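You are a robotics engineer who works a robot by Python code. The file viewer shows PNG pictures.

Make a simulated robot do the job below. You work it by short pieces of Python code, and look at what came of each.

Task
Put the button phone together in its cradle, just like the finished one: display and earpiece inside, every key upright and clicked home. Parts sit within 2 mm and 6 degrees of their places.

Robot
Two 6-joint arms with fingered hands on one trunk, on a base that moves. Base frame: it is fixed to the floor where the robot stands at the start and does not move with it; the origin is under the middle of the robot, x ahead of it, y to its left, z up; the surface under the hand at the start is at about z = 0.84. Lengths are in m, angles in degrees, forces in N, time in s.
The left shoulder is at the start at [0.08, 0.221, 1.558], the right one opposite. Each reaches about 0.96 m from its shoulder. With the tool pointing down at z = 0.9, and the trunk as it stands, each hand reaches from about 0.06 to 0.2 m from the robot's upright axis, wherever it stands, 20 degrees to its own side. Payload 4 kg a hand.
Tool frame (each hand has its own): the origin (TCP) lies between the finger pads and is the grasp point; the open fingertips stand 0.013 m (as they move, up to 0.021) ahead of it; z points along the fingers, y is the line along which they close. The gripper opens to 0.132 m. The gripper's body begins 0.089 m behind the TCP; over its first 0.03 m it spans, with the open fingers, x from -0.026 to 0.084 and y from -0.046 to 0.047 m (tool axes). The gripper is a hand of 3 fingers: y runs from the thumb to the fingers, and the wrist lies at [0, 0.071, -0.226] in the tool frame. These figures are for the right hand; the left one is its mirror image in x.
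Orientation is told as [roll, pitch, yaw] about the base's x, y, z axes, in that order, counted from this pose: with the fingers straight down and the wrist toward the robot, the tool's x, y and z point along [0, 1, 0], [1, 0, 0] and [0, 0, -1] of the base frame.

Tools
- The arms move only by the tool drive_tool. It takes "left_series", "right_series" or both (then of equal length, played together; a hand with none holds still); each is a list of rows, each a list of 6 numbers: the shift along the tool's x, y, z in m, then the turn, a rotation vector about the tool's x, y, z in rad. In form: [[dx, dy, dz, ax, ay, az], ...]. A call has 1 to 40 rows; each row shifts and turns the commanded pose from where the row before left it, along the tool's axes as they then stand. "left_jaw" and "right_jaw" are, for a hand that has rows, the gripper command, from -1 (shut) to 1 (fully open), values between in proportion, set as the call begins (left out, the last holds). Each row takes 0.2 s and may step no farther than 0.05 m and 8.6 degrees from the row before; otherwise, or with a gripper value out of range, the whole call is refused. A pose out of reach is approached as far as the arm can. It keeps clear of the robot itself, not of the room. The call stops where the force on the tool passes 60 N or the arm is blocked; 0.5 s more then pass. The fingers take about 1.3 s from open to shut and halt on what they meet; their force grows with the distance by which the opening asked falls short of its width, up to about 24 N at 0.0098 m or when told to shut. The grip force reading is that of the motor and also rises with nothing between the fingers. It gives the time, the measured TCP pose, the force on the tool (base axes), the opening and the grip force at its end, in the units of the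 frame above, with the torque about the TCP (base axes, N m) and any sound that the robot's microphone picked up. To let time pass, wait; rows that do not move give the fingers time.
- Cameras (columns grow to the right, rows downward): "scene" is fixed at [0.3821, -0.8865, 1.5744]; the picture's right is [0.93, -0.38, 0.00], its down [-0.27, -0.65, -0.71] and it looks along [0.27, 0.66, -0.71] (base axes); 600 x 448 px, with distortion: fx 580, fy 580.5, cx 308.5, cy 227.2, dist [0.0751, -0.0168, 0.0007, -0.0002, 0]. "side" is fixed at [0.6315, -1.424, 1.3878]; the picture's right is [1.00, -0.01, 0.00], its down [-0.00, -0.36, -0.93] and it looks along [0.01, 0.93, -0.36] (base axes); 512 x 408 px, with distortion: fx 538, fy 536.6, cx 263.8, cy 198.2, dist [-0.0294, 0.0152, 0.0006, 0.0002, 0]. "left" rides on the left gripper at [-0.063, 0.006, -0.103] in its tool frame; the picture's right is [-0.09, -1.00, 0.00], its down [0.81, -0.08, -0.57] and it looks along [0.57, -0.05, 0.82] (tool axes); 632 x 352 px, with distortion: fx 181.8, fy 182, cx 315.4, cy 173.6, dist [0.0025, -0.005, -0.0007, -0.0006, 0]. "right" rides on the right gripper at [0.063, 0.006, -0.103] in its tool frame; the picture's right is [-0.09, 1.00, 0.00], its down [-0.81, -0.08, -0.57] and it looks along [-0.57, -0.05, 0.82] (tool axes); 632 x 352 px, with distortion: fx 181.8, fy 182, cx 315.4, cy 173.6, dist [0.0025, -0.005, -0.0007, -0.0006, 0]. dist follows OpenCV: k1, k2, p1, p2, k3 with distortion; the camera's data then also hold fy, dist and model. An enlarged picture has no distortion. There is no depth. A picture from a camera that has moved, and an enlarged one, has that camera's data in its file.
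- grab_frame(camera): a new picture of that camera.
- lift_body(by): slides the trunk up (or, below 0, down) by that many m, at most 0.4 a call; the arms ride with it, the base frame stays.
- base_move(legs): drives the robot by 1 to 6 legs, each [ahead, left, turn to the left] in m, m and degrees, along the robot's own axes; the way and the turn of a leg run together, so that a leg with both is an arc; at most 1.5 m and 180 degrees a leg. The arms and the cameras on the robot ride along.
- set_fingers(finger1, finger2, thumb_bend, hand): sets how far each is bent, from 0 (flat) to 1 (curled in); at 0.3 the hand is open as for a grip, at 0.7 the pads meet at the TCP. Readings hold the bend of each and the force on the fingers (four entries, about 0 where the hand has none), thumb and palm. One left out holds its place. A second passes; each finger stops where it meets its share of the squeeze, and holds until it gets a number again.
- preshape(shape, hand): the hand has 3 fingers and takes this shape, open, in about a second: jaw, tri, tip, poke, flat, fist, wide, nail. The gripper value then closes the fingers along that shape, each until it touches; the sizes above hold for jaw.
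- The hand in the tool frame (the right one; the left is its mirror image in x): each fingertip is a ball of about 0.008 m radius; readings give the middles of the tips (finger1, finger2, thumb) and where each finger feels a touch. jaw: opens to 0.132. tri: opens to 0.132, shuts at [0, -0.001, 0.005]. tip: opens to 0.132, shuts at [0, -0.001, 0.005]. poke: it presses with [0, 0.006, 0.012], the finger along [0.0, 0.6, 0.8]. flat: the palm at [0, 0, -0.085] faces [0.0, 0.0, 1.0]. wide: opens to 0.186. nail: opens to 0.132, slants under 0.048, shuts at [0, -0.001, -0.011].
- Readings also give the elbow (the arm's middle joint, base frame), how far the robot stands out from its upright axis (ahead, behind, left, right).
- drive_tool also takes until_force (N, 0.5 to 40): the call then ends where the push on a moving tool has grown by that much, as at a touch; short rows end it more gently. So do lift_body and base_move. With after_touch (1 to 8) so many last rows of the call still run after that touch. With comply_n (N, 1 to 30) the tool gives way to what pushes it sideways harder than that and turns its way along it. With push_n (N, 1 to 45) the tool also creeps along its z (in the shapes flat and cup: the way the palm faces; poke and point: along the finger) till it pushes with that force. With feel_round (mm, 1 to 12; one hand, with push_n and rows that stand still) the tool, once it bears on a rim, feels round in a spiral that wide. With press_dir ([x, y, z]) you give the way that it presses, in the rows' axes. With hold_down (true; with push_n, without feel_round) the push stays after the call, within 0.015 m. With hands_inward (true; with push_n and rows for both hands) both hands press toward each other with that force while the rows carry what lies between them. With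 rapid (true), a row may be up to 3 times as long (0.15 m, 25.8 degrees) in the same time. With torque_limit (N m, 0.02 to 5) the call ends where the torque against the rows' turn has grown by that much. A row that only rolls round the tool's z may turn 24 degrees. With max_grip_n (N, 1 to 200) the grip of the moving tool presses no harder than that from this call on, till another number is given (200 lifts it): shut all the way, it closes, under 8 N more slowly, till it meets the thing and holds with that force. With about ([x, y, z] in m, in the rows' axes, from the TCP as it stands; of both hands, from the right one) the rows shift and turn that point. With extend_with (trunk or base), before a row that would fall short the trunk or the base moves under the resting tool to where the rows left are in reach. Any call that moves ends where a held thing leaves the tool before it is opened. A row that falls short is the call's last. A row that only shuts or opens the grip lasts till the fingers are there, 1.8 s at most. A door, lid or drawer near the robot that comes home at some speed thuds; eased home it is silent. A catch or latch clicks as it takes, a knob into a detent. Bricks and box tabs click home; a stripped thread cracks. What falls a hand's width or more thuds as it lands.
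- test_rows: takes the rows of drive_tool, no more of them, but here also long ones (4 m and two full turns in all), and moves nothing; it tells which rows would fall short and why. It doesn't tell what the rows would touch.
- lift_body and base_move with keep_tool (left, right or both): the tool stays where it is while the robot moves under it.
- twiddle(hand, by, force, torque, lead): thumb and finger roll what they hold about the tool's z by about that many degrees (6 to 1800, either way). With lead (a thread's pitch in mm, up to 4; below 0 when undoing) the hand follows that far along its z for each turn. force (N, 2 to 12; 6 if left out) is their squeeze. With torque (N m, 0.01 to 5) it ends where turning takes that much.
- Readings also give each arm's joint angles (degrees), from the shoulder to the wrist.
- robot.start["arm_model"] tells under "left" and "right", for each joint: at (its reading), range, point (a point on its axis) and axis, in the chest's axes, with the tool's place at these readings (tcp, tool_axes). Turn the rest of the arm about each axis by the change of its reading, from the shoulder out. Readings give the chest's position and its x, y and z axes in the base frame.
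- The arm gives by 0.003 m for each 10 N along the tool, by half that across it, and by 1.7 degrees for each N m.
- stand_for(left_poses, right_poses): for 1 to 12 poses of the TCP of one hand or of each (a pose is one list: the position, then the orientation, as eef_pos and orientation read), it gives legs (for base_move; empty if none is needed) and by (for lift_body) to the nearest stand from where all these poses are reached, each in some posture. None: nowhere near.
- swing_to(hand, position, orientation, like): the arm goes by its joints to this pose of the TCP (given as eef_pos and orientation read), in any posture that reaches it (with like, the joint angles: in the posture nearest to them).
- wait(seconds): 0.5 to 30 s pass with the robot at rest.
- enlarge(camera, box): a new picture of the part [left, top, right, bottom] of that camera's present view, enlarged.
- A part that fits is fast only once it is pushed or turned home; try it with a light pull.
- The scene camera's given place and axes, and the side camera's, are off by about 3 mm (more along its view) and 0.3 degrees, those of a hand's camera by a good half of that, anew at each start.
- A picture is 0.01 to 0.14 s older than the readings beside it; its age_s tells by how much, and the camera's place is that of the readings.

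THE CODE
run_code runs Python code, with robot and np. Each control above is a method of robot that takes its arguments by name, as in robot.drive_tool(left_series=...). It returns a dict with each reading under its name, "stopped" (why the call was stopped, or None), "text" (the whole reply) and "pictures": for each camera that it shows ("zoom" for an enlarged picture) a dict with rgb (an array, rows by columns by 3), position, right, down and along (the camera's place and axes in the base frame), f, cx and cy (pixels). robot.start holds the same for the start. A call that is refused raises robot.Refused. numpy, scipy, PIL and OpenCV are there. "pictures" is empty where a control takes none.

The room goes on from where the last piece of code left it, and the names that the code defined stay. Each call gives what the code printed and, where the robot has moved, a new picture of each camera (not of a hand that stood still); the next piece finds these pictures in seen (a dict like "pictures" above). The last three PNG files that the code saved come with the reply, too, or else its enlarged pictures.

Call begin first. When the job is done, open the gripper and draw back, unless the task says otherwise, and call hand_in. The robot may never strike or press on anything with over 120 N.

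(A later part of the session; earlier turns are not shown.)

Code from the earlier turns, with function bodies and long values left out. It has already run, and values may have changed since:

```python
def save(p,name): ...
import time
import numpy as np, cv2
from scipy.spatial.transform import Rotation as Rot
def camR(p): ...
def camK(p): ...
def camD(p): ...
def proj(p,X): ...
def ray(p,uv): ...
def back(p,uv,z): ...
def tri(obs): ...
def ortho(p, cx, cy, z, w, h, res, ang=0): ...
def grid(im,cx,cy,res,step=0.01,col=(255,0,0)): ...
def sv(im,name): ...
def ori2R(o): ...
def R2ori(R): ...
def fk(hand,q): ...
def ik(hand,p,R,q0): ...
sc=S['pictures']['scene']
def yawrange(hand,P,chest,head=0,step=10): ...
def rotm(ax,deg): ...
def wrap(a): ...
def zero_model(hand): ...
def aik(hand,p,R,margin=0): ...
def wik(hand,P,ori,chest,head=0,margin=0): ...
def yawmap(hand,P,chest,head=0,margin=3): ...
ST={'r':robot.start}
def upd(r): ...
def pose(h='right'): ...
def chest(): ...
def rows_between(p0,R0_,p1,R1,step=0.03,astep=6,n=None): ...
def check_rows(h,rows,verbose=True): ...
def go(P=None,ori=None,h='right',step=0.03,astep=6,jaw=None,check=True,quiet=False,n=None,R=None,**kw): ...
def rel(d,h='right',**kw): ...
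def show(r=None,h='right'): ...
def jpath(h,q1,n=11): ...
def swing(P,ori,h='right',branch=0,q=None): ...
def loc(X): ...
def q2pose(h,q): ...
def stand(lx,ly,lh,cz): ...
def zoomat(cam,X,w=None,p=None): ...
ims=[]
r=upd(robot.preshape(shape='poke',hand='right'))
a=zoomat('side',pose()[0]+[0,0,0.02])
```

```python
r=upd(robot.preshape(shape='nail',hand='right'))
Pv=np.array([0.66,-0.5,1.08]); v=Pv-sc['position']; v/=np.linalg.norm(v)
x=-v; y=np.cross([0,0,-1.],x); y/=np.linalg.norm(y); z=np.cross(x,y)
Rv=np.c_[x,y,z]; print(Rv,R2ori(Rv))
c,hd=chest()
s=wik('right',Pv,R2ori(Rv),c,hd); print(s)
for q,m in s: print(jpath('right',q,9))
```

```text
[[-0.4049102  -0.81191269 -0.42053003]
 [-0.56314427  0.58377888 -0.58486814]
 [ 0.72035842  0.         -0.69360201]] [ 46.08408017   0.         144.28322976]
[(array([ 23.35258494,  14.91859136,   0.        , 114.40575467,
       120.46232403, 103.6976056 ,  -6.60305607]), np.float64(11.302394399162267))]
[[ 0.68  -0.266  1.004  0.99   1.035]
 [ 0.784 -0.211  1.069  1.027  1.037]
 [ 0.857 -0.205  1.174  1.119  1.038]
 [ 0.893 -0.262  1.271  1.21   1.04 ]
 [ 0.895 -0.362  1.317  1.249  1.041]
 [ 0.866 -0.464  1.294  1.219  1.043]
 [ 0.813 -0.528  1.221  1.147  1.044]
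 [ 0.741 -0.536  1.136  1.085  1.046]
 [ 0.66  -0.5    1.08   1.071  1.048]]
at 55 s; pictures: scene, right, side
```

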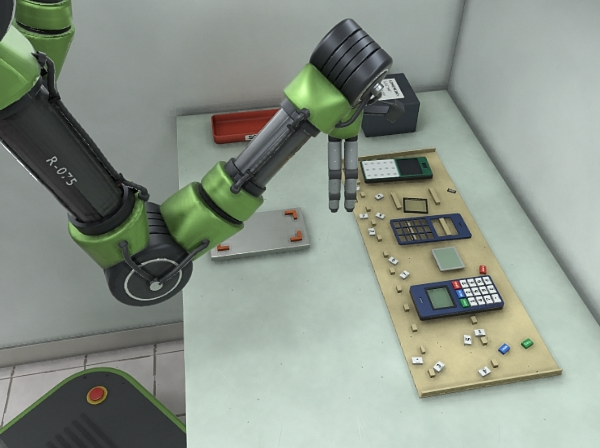

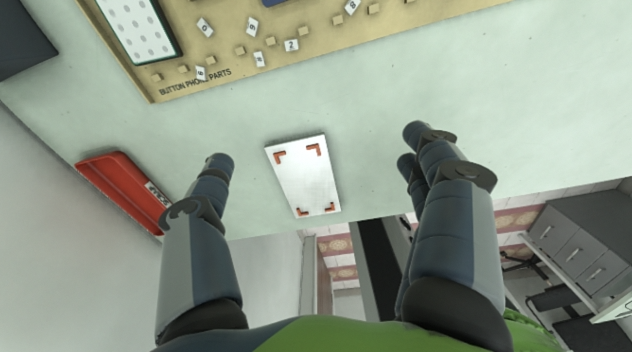

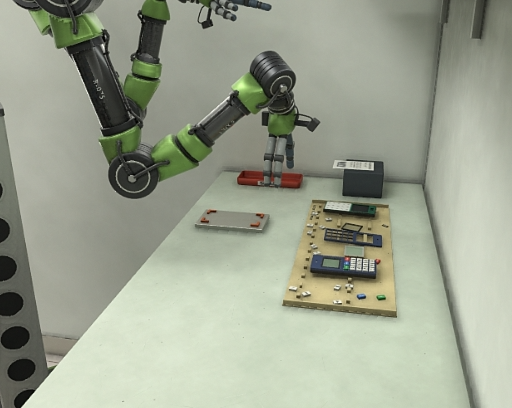

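```python
lib5=r'''
def big(cam,Xs,zoom=6,margin=4):
    p=robot.grab_frame(camera=cam)['pictures'][cam]
    H,W=p['rgb'].shape[:2]; uv=proj(p,np.array(Xs,float).reshape(-1,3))
    l,t=np.floor(np.maximum(uv.min(0)-margin,0));r_,b=np.ceil(np.minimum(uv.max(0)+margin,[W,H]))
    w=int(np.ceil(W/zoom));h=int(np.ceil(H/zoom))
    def starts(a,b_,s,M):
        if b_-a<=s: return [int(np.clip((a+b_-s)//2,0,M-s))]
        n=int(np.ceil((b_-a-s)/(s-4)))+1
        return [int(round(v)) for v in np.linspace(a,b_-s,n)]
    tiles=[robot.enlarge(camera=cam,box=[x,y,x+w,y+h])['pictures']['zoom'] for y in starts(t,b,h,H) for x in starts(l,r_,w,W)]
    f=tiles[0]['f']
    ext=np.array([[(-q['cx'])/q['f'],(-q['cy'])/q['f'],(q['rgb'].shape[1]-1-q['cx'])/q['f'],(q['rgb'].shape[0]-1-q['cy'])/q['f']] for q in tiles])
    x0,y0=ext[:,0].min(),ext[:,1].min();x1,y1=ext[:,2].max(),ext[:,3].max()
    Wb,Hb=int((x1-x0)*f)+1,int((y1-y0)*f)+1
    acc=np.zeros((Hb,Wb,3),np.float32);wt=np.zeros((Hb,Wb),np.float32)
    for q in tiles:
        s=f/q['f'];M=np.array([[s,0,-x0*f-q['cx']*s],[0,s,-y0*f-q['cy']*s]])
        hh,ww=q['rgb'].shape[:2]
        m=np.minimum.outer(np.minimum(np.arange(hh),np.arange(hh)[::-1]),np.minimum(np.arange(ww),np.arange(ww)[::-1])).astype(np.float32)
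        m=np.clip(m,0.01,20)
        mw=cv2.warpAffine(m,M,(Wb,Hb))
        acc+=cv2.warpAffine(q['rgb'].astype(np.float32),M,(Wb,Hb),flags=cv2.INTER_CUBIC,borderMode=cv2.BORDER_REPLICATE)*mw[...,None];wt+=mw
    o={k:np.array(tiles[0][k]) for k in ('position','right','down','along')}
    o.update(rgb=np.clip(acc/np.maximum(wt,1e-6)[...,None],0,255).astype(np.uint8),f=f,cx=-x0*f,cy=-y0*f,cam=cam,tcp=pose()[0],Rt=pose()[1],n=len(tiles))
    return o
def rect(cx,cy,z,w,h,ang=0):
    Rz=rotm([0,0,1],ang)
    return np.array([np.array([cx,cy,z])+Rz@np.array([a*w/2,b*h/2,0]) for a,b in ((-1,-1),(1,-1),(1,1),(-1,1))])
'''
open('lib5.py','w').write(lib5); exec(lib5)
V={}
r=go([0.78,-0.43,0.95],[0,0,-110],jaw=1); r=go([0.78,-0.43,0.90],[0,0,-110])
t0=time.time();V['fin1']=big('right',rect(0.813,-0.44,0.86,0.16,0.08,-11));print(time.time()-t0,V['fin1']['n'],V['fin1']['rgb'].shape)
sv(ortho(V['fin1'],0.813,-0.44,0.862,0.16,0.09,0.00013,-11),'a.png')
print({k:v for k,v in V['fin1'].items() if k!='rgb'})
```

```text
t 57.0 stop None pos [0.78, -0.4296, 0.9494] ori [-0.1, 0.2, -109.9] F [0.5, -0.2, 0.2] open 0.1321 grip 0.3 ff [0.0, 0.1, 0.0, 0.0, 0.1, 0.0]
t 58.0 stop None pos [0.7789, -0.4295, 0.9003] ori [-0.1, 0.1, -109.9] F [0.3, -0.4, 0.4] open 0.1321 grip 0.0 ff [0.0, 0.0, 0.1, 0.1, 0.0, 0.1]
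7.173224925994873 8 (1123, 1118, 3)
{'position': array([ 0.8358, -0.4581,  1.0018]), 'right': array([-0.4269, -0.9043, -0.0017]), 'down': array([-0.7391,  0.3479,  0.5767]), 'along': array([-0.521 ,  0.2474, -0.8169]), 'f': 1067.1, 'cx': np.float64(765.3), 'cy': np.float64(1021.6), 'cam': 'right', 'tcp': array([ 0.7789, -0.4295,  0.9003]), 'Rt': array([[ 0.94028773, -0.34037903, -0.00104704],
       [-0.34037617, -0.94028669,  0.00223518],
       [-0.00174533, -0.00174533, -0.99999695]]), 'n': 8}
at 58 s; pictures: scene, right, side, a.png
```

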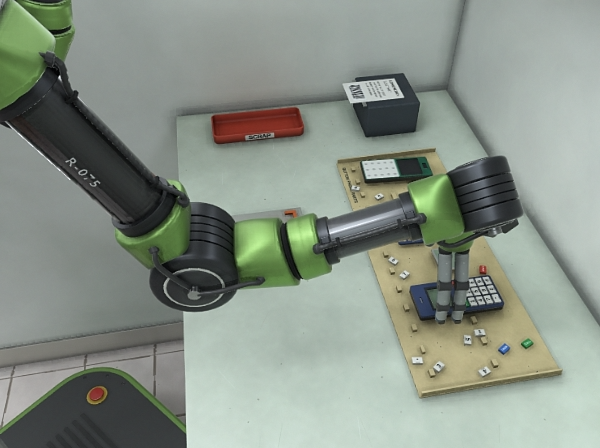

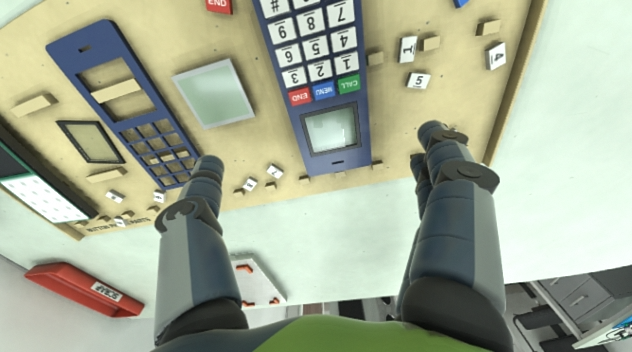

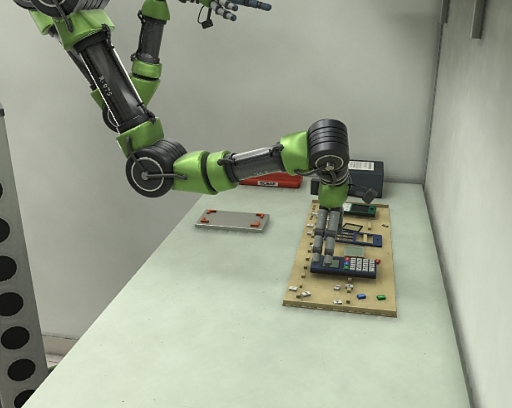

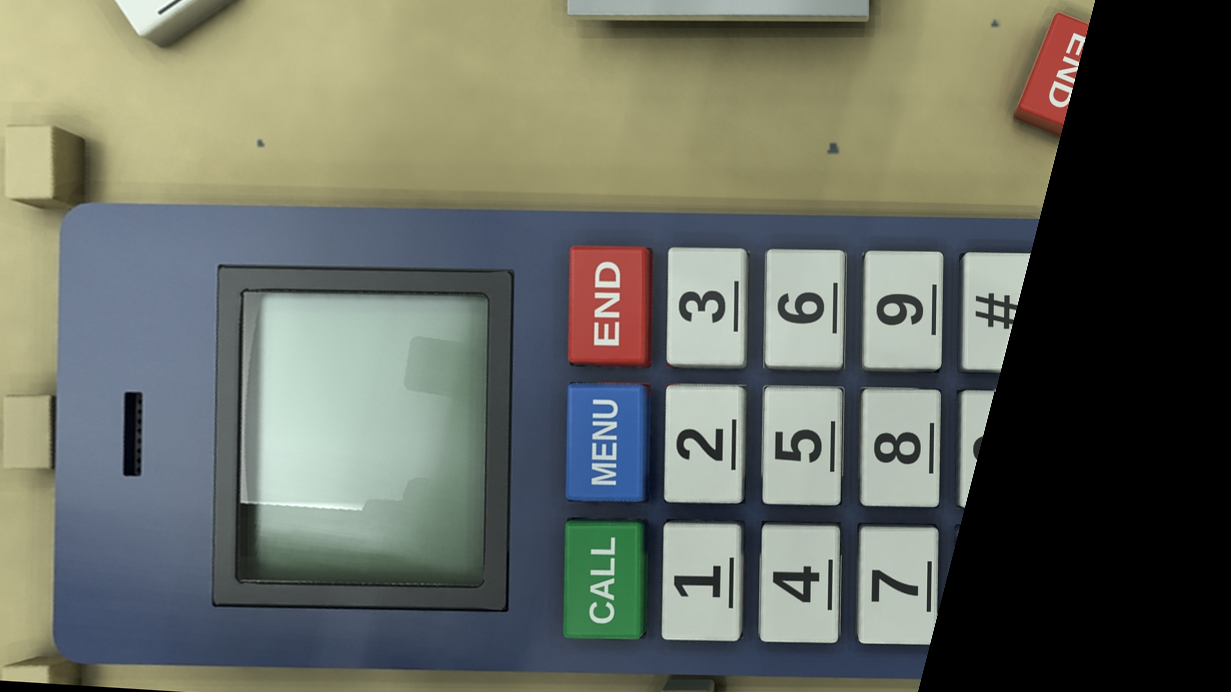

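```python
def view(name,P,yaw,R_,zoom=6,**kw):
    go(P,[0,0,yaw],quiet=True,**kw)
    V[name]=big('right',R_,zoom); v=V[name]
    print(name,v['n'],'cam in tool',np.round(v['Rt'].T@(v['position']-v['tcp']),4),np.round(Rot.from_matrix(camR(v)@v['Rt']).as_euler('xyz',degrees=True),2))
    return v
finR=rect(0.813,-0.44,0.86,0.17,0.09,-11)
view('fin2',[0.85,-0.43,0.90],-110,finR)
view('fin3',[0.83,-0.45,0.90],-75,finR)
view('fin4',[0.81,-0.42,0.90],-150,finR)
view('fin5',[0.81,-0.44,0.94],-102,finR)
sv(np.vstack([ortho(V[k],0.813,-0.44,0.862,0.16,0.08,0.00016,-12) for k in ('fin2','fin4')]),'a.png')
```

```text
fin2 8 cam in tool [ 0.0642  0.0051 -0.1026] [ -3.67  34.99 -96.5 ]
fin3 8 cam in tool [ 0.0635  0.0037 -0.1015] [ -3.94  34.78 -96.45]
fin4 12 cam in tool [ 0.062   0.0053 -0.1009] [ -3.61  34.97 -96.48]
fin5 8 cam in tool [ 0.0637  0.0059 -0.1027] [ -3.73  35.   -96.52]
at 67 s; pictures: scene, right, side, a.png
```

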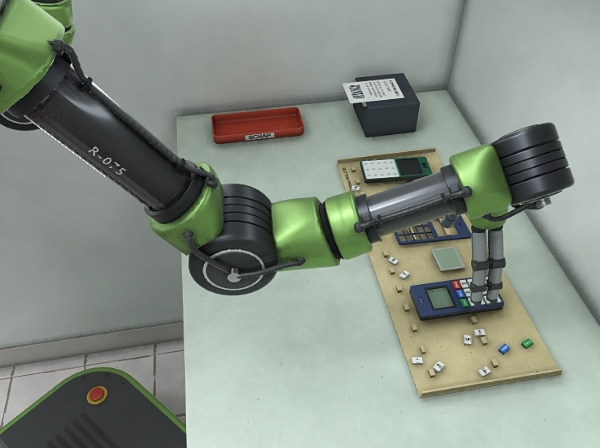

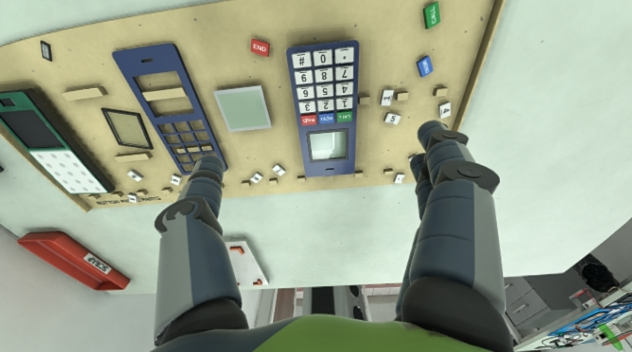

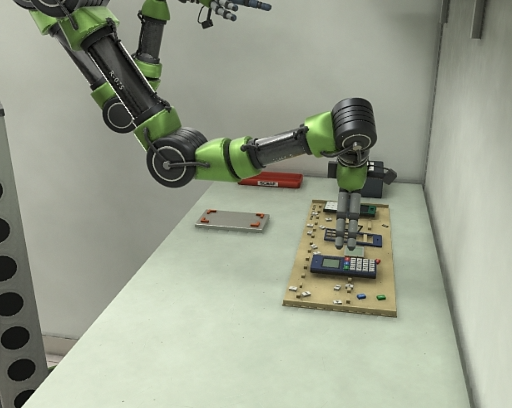

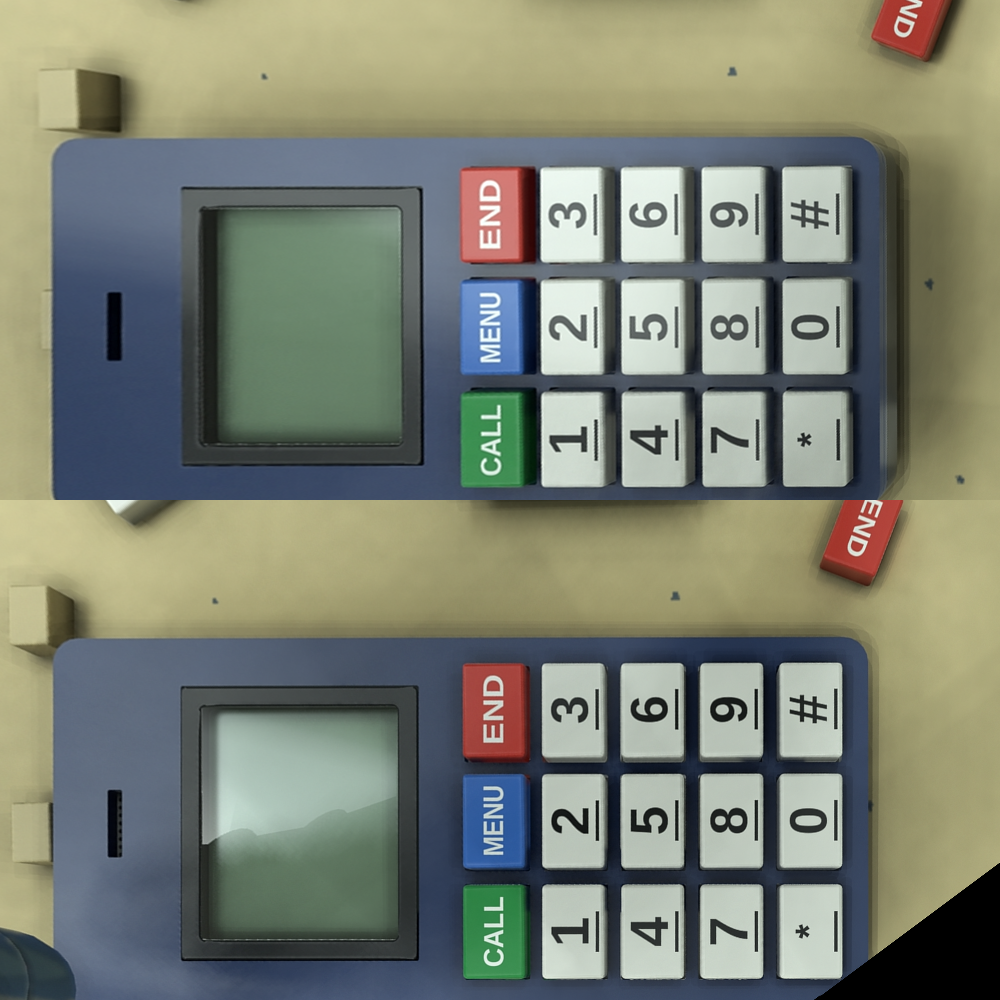

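```python
view('keysR1',[0.76,-0.53,0.90],-102,rect(0.775,-0.54,0.845,0.21,0.11,-12))
view('keysR2',[0.83,-0.53,0.90],-135,rect(0.775,-0.54,0.845,0.21,0.11,-12))
view('cov1',[0.86,-0.33,0.90],-102,rect(0.835,-0.335,0.85,0.21,0.15,-12))
view('cov2',[0.80,-0.31,0.90],-130,rect(0.82,-0.325,0.85,0.2,0.15,-12))
view('lens1',[0.89,-0.225,0.90],-102,rect(0.855,-0.215,0.845,0.23,0.1,-12))
view('shell1',[0.885,-0.145,0.91],-102,rect(0.86,-0.125,0.855,0.2,0.1,-12))
view('shell2',[0.83,-0.15,0.90],-125,rect(0.85,-0.15,0.855,0.22,0.15,-12))
sv(ortho(V['cov1'],0.835,-0.335,0.85,0.21,0.15,0.00018,-12),'a.png')
sv(ortho(V['lens1'],0.855,-0.215,0.845,0.23,0.1,0.00018,-12),'b.png')
sv(ortho(V['shell1'],0.86,-0.125,0.857,0.2,0.1,0.00016,-12),'c.png')
```

```text
keysR1 12 cam in tool [ 0.0614  0.0056 -0.1017] [ -3.74  34.97 -96.56]
keysR2 15 cam in tool [ 0.0628  0.0061 -0.1023] [ -3.74  34.99 -96.43]
cov1 15 cam in tool [ 0.062   0.0056 -0.1016] [ -3.64  34.94 -96.43]
cov2 12 cam in tool [ 0.0632  0.0073 -0.1017] [ -3.73  34.92 -96.57]
lens1 10 cam in tool [ 0.0633  0.0039 -0.1001] [ -3.76  35.1  -96.45]
shell1 8 cam in tool [ 0.0625  0.005  -0.1015] [ -3.75  34.87 -96.49]
shell2 20 cam in tool [ 0.0632  0.0063 -0.1025] [ -3.61  34.89 -96.41]
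at 79 s; pictures: scene, right, side, a.png, b.png, c.png
```

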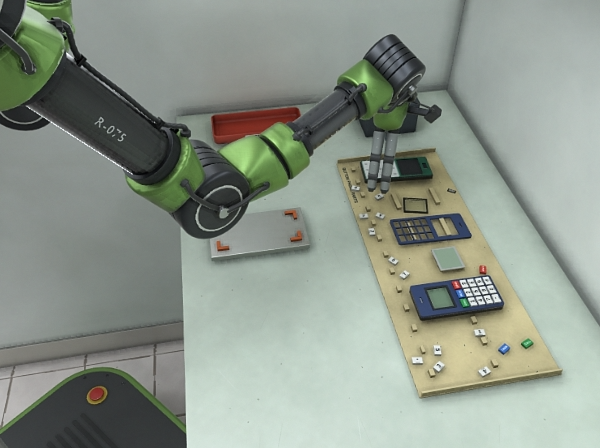

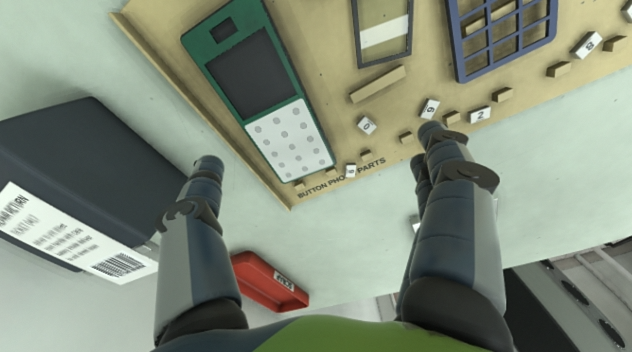

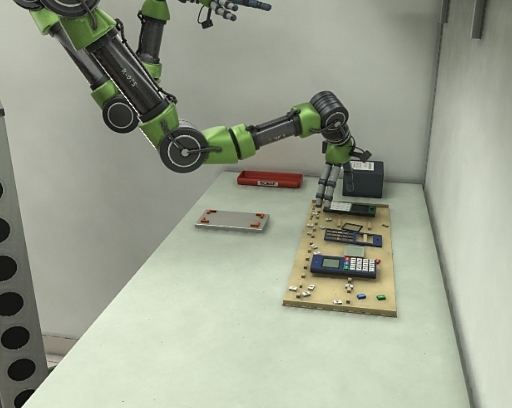

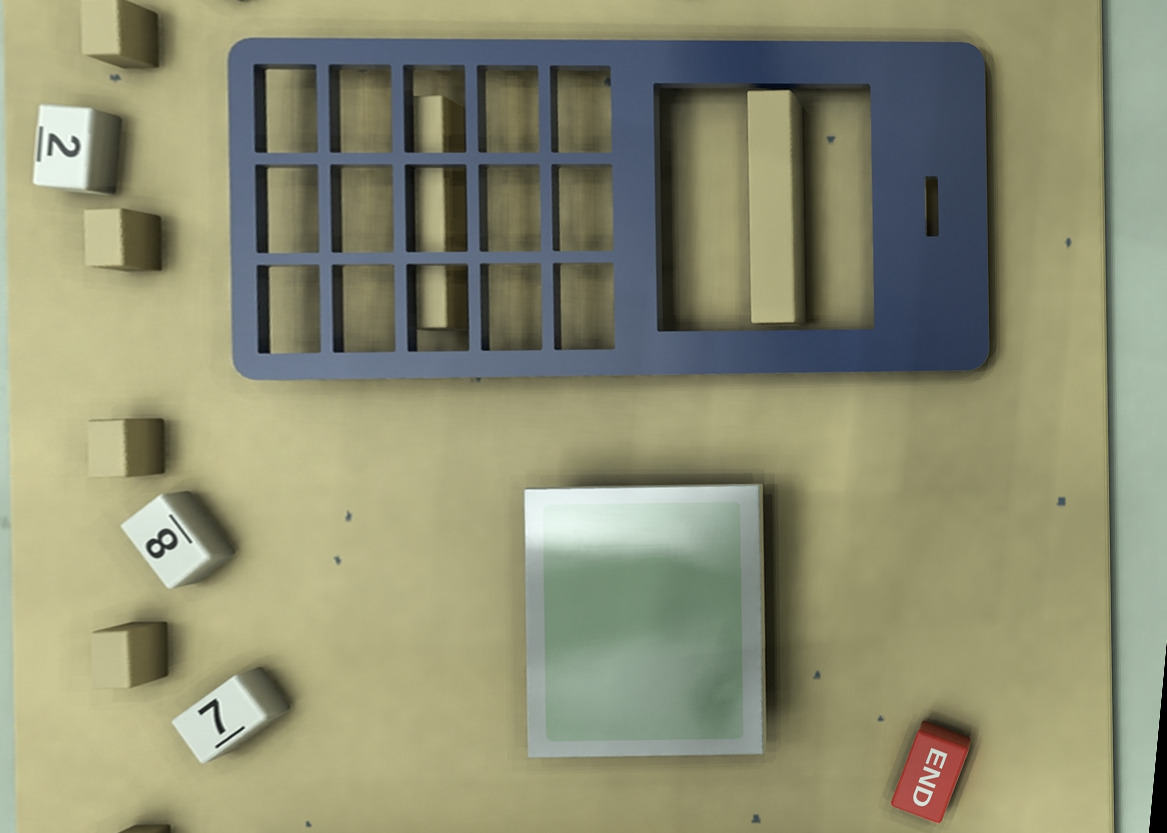

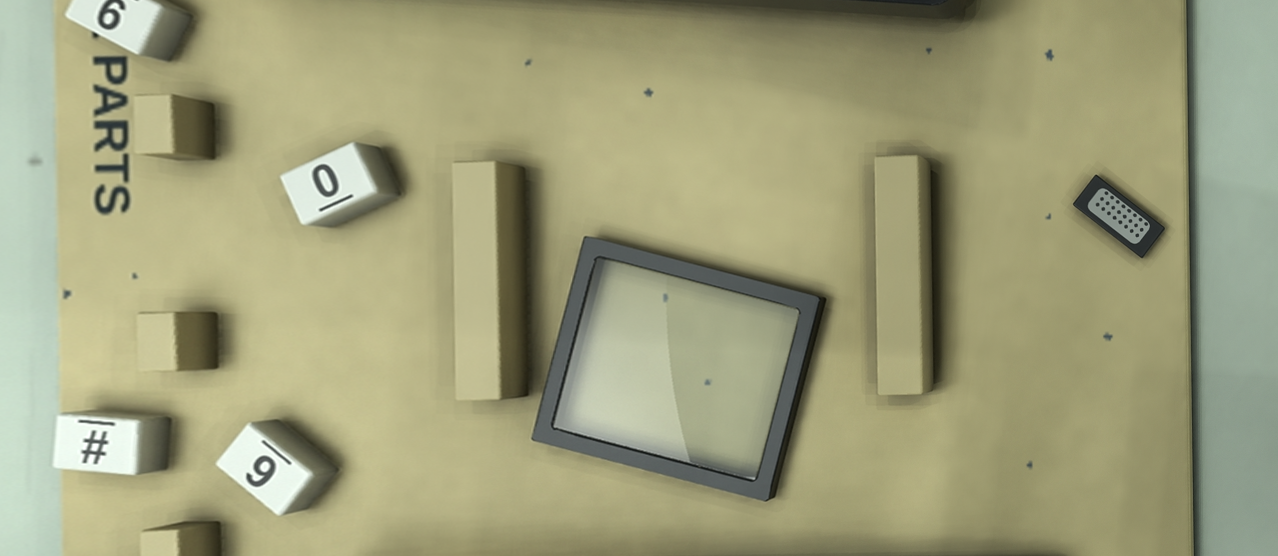

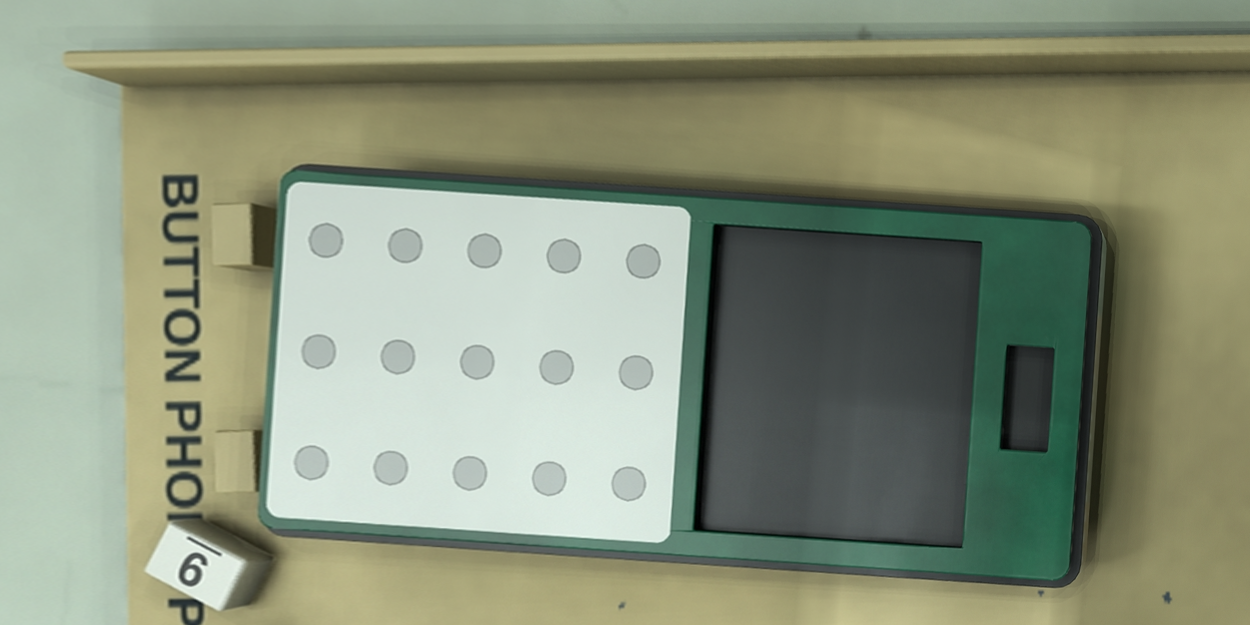

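```python
sv(np.vstack([ortho(V[k],0.775,-0.54,0.848,0.21,0.11,0.0002,-12) for k in ('keysR1','keysR2')]),'a.png')
a=robot.enlarge(camera='scene',box=[390,290,570,410])['pictures']['zoom']; sv(a,'b.png')
print(ST['r']['text'])
```

```text
time: 78.7
left_eef_pos: [0.6106, -0.0374, 1.3431]
left_orientation: [74.3, 3.4, -123.0]
left_force: [-0.8, 0.4, 0.5]
left_torque: [0.0, 0.0, 0.01]
left_opening: 0.1317
left_finger_force: 0.0
left_shape: jaw
left_bend: [0.3, 0.3, 0.3]
left_finger forces: [0.0, 0.1, 0.1, 0.1, 0.0, 0.1]
left_fingertips: [[-0.0118, 0.074, 0.0051], [0.0112, 0.074, 0.0053], [0.0, -0.0749, 0.0041]]
left_joint angles: [-30.3, 25.4, 0.0, 140.8, -10.6, -86.1, -100.2]
left_elbow: [0.2672, 0.0209, 1.0771]
right_eef_pos: [0.8314, -0.1508, 0.8996]
right_orientation: [-0.1, 0.1, -125.1]
right_force: [-0.5, -0.2, 0.6]
right_torque: [0.01, -0.01, -0.01]
right_opening: 0.1321
right_finger_force: 0.0
right_shape: nail
right_bend: [0.3, 0.3, 0.29]
right_finger forces: [0.0, 0.1, 0.0, 0.0, 0.0, 0.0]
right_fingertips: [[0.0122, 0.0741, 0.006], [-0.0123, 0.0739, 0.0056], [-0.0001, -0.0752, 0.0049]]
right_joint angles: [11.6, 24.5, 0.0, 80.7, 24.8, -73.2, 141.2]
right_elbow: [0.4615, -0.3079, 1.0774]
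right joints allow a turn about the tool's z of: [20.0, -90.0]
trunk travel left (down, up): [-0.653, 0.187]
robot x, y, heading: [0.1025, -0.2016, 28.1]
stands out: [0.746, 0.29, 0.318, 0.386]
chest position: [0.1081, -0.2037, 1.3996]
chest axes: [[0.8822, 0.4708, -0.0026], [-0.4708, 0.8822, 0.0008], [0.0027, 0.0005, 1.0]]
at 79 s; pictures: a.png, b.png
```

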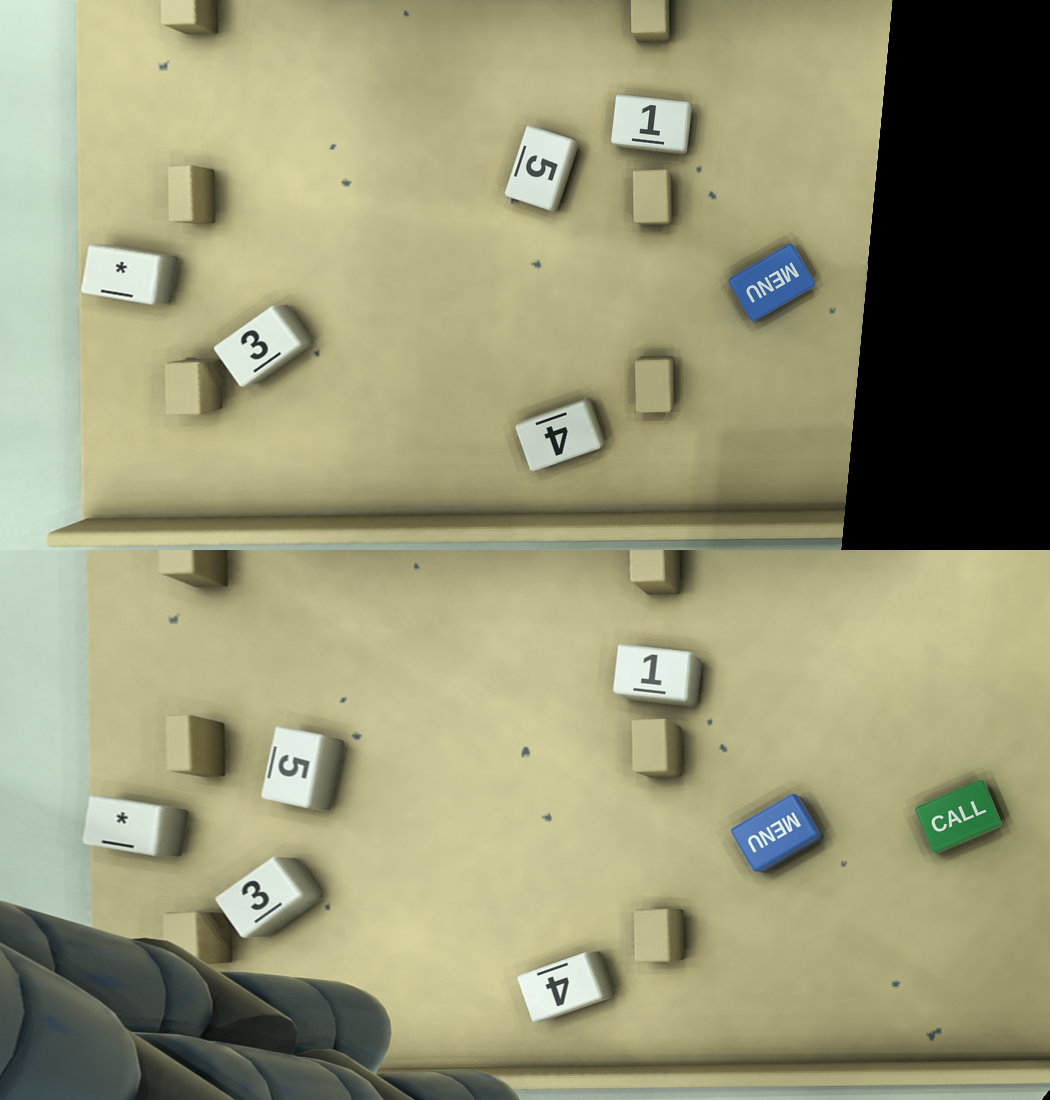

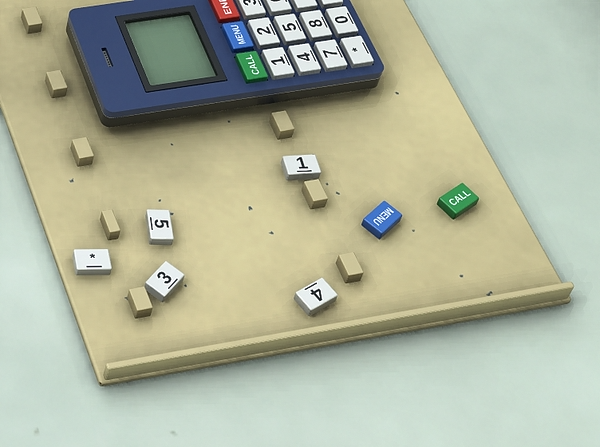

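```python
view('keysL1',[0.75,-0.2,0.90],-102,rect(0.775,-0.2,0.845,0.09,0.2,-12))
crR=rect(0.572,-0.185,0.855,0.18,0.11,-12)
view('cr1',[0.60,-0.19,0.90],-102,crR)
view('cr2',[0.55,-0.18,0.91],-102,crR)
view('cr3',[0.58,-0.20,0.90],-125,crR)
sv(np.vstack([ortho(V[k],0.572,-0.185,0.855,0.18,0.11,0.0002,-12) for k in ('cr1','cr3')]),'a.png')
print(ST['r']['right_elbow'],ST['r']['right_joint angles'])
```

```text
keysL1 9 cam in tool [ 0.0615  0.0057 -0.1013] [ -3.52  35.   -96.42]
cr1 8 cam in tool [ 0.0629  0.004  -0.1005] [ -3.71  35.07 -96.64]
cr2 8 cam in tool [ 0.0622  0.0037 -0.1003] [ -3.77  35.02 -96.4 ]
cr3 15 cam in tool [ 0.0618  0.0051 -0.1025] [ -3.77  34.97 -96.38]
[0.2295, -0.3777, 1.0276] [6.7, -13.7, 0.0, 126.6, 21.8, -78.5, 148.7]
at 84 s; pictures: scene, right, side, a.png
```

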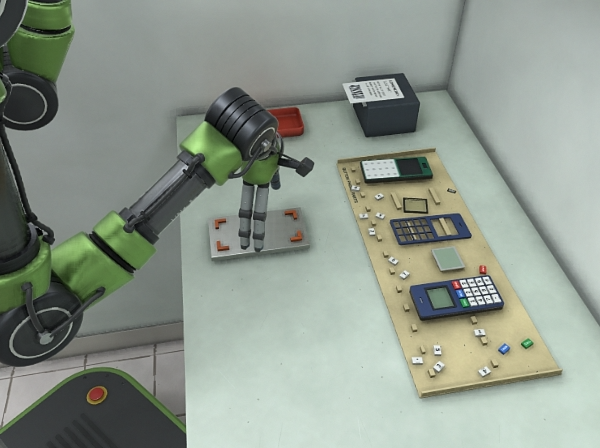

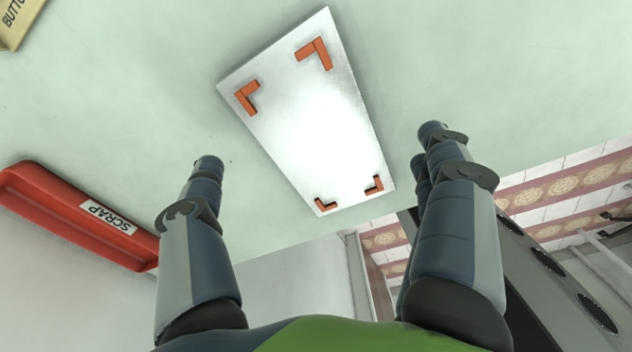

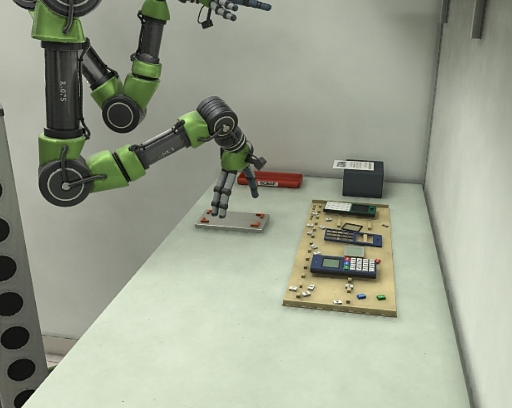

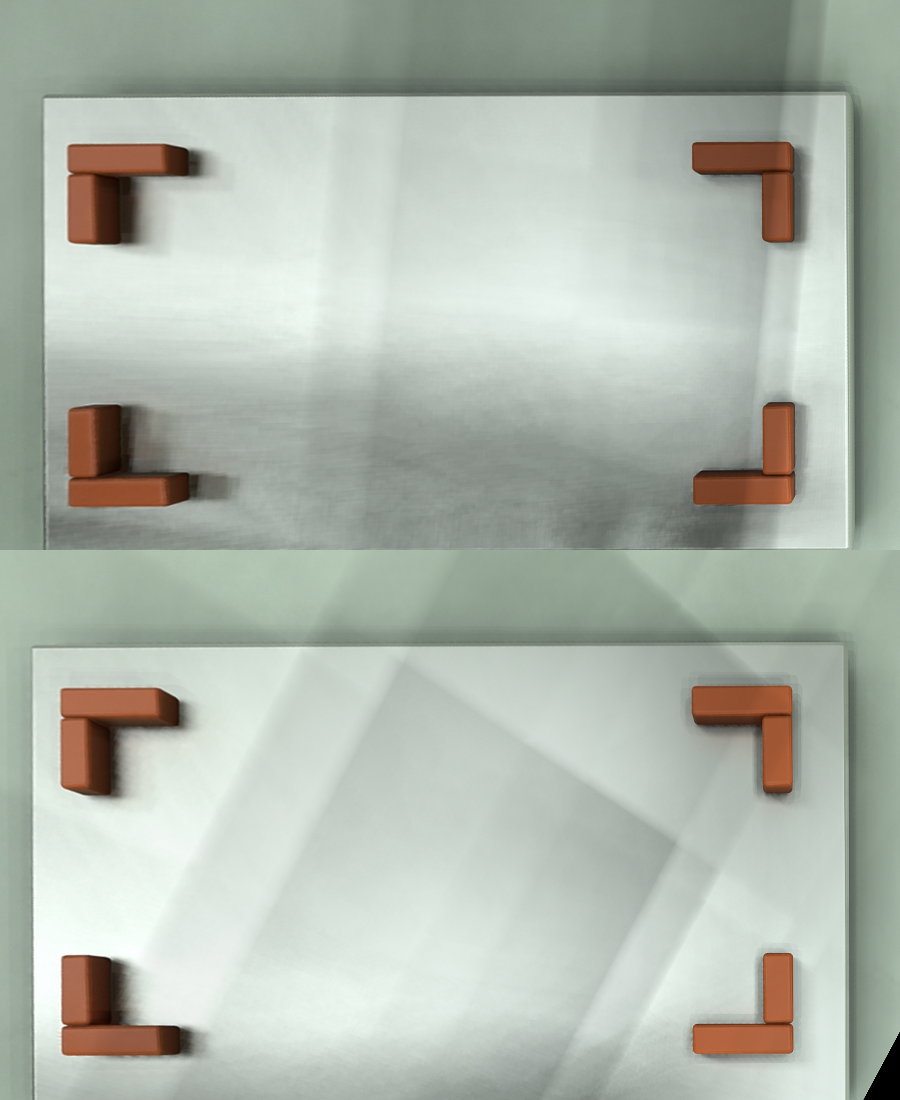

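```python
go([0.62,-0.27,0.95],[0,0,-135])
c,hd=chest()
s=wik('right',[0.62,-0.27,0.95],[0,0,168],c,hd); print(s); print(jpath('right',s[0][0],9))
t0=ST['r']['time']
try:
    r=swing([0.62,-0.27,0.95],[0,0,168]); print(r['right_joint angles'])
except robot.Refused as e: print(e)
```

```text
t 85.6 stop None pos [0.6188, -0.2689, 0.9511] ori [0.3, 0.1, -134.8] F [0.1, -0.9, -0.9] open 0.1321 grip 0.0 ff [0.1, 0.0, 0.1, 0.0, 0.0, 0.0]
[(array([   6.75249438,   -8.51136721,    0.        ,  130.50361688,
        -20.71225077,  -87.35684538, -152.2451028 ]), np.float64(16.496383118543235)), (array([  6.75249438,  -8.51136721,   0.        , 130.50361688,
       159.29239597,  87.36693747,  27.75076394]), np.float64(4.7076040261081005))]
[[ 0.617 -0.27   0.955  0.942  1.025]
 [ 0.669 -0.31   0.968  0.943  1.025]
 [ 0.719 -0.314  1.002  0.953  1.025]
 [ 0.75  -0.282  1.036  0.965  1.025]
 [ 0.75  -0.231  1.05   0.969  1.025]
 [ 0.723 -0.188  1.035  0.963  1.025]
 [ 0.681 -0.178  0.999  0.95   1.025]
 [ 0.641 -0.209  0.964  0.938  1.025]
 [ 0.62  -0.27   0.95   0.937  1.025]]
t 92.0 stop None pos [0.6194, -0.2703, 0.9502] ori [0.1, 0.0, 168.0] F [-0.8, -0.3, 0.1] open 0.1321 grip 0.1 ff [0.0, 0.0, 0.1, 0.1, 0.1, 0.0]
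[6.7, -8.7, 0.0, 131.5, -20.8, -87.9, -152.4]
at 92 s; pictures: scene, right, side
```

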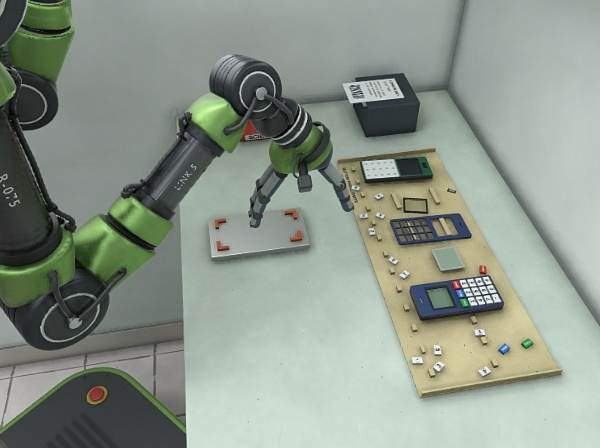

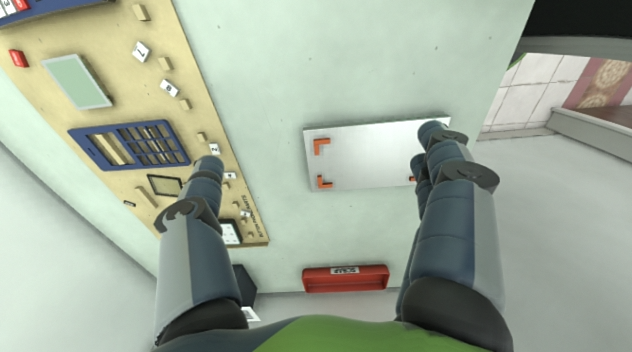

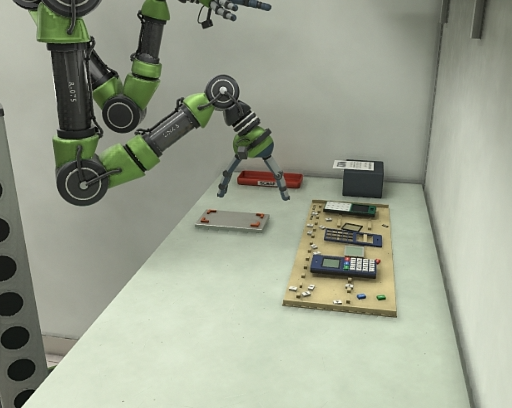

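```python
view('cr4',[0.575,-0.17,0.90],168,crR)
view('shell3',[0.85,-0.135,0.90],168,rect(0.86,-0.14,0.855,0.2,0.13,-12))
view('lens2',[0.87,-0.22,0.90],150,rect(0.855,-0.23,0.845,0.23,0.12,-12))
view('cov3',[0.83,-0.31,0.90],120,rect(0.835,-0.335,0.85,0.21,0.15,-12))
view('fin6',[0.81,-0.43,0.90],100,finR)
view('fin7',[0.81,-0.43,0.90],150,finR)
view('keysR3',[0.77,-0.52,0.90],100,rect(0.775,-0.54,0.845,0.21,0.11,-12))
go([0.66,-0.58,0.95],[0,0,140])
ims=[];ims2=[]
for shp in ('nail','tip'):
    upd(robot.preshape(shape=shp,hand='right'))
    r=upd(robot.drive_tool(right_series=[[0]*6]*6,right_jaw=-0.75)); print(shp,r['right_fingertips'],r['right_opening'],r['right_bend'])
    V['prof_'+shp]=zoomat('scene',pose()[0]+[0,0,0.02]);V['profs_'+shp]=zoomat('side',pose()[0]+[0,0,0.02])
sv(np.hstack([V['prof_nail']['rgb'],V['prof_tip']['rgb']]),'a.png');sv(np.hstack([V['profs_nail']['rgb'],V['profs_tip']['rgb']]),'b.png')
```

```text
cr4 12 cam in tool [ 0.0632  0.0044 -0.1026] [ -3.64  35.07 -96.39]
shell3 16 cam in tool [ 0.0627  0.0063 -0.101 ] [ -3.72  34.81 -96.38]
lens2 16 cam in tool [ 0.0634  0.0084 -0.1028] [ -3.72  35.   -96.54]
cov3 15 cam in tool [ 0.0635  0.0066 -0.1014] [ -3.68  34.88 -96.47]
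fin6 8 cam in tool [ 0.0637  0.0066 -0.1029] [ -3.74  35.08 -96.59]
fin7 12 cam in tool [ 0.063   0.0065 -0.0999] [ -3.58  35.03 -96.39]
keysR3 10 cam in tool [ 0.0629  0.0076 -0.1017] [ -3.72  35.06 -96.4 ]
t 107.7 stop None pos [0.6598, -0.5792, 0.9514] ori [0.0, 0.0, 139.8] F [0.4, 0.4, 0.5] open 0.1321 grip 0.0 ff [0.0, 0.0, 0.1, 0.0, 0.0, 0.0]
nail [[0.0121, 0.0157, -0.0109], [-0.0115, 0.0164, -0.0119], [-0.0001, -0.0165, -0.012]] 0.017 [0.71, 0.71, 0.5]
tip [[0.0122, 0.0158, 0.0049], [-0.0119, 0.0158, 0.0053], [0.0008, -0.017, 0.0033]] 0.0159 [0.65, 0.65, 0.65]
at 116 s; pictures: scene, right, side, a.png, b.png
```

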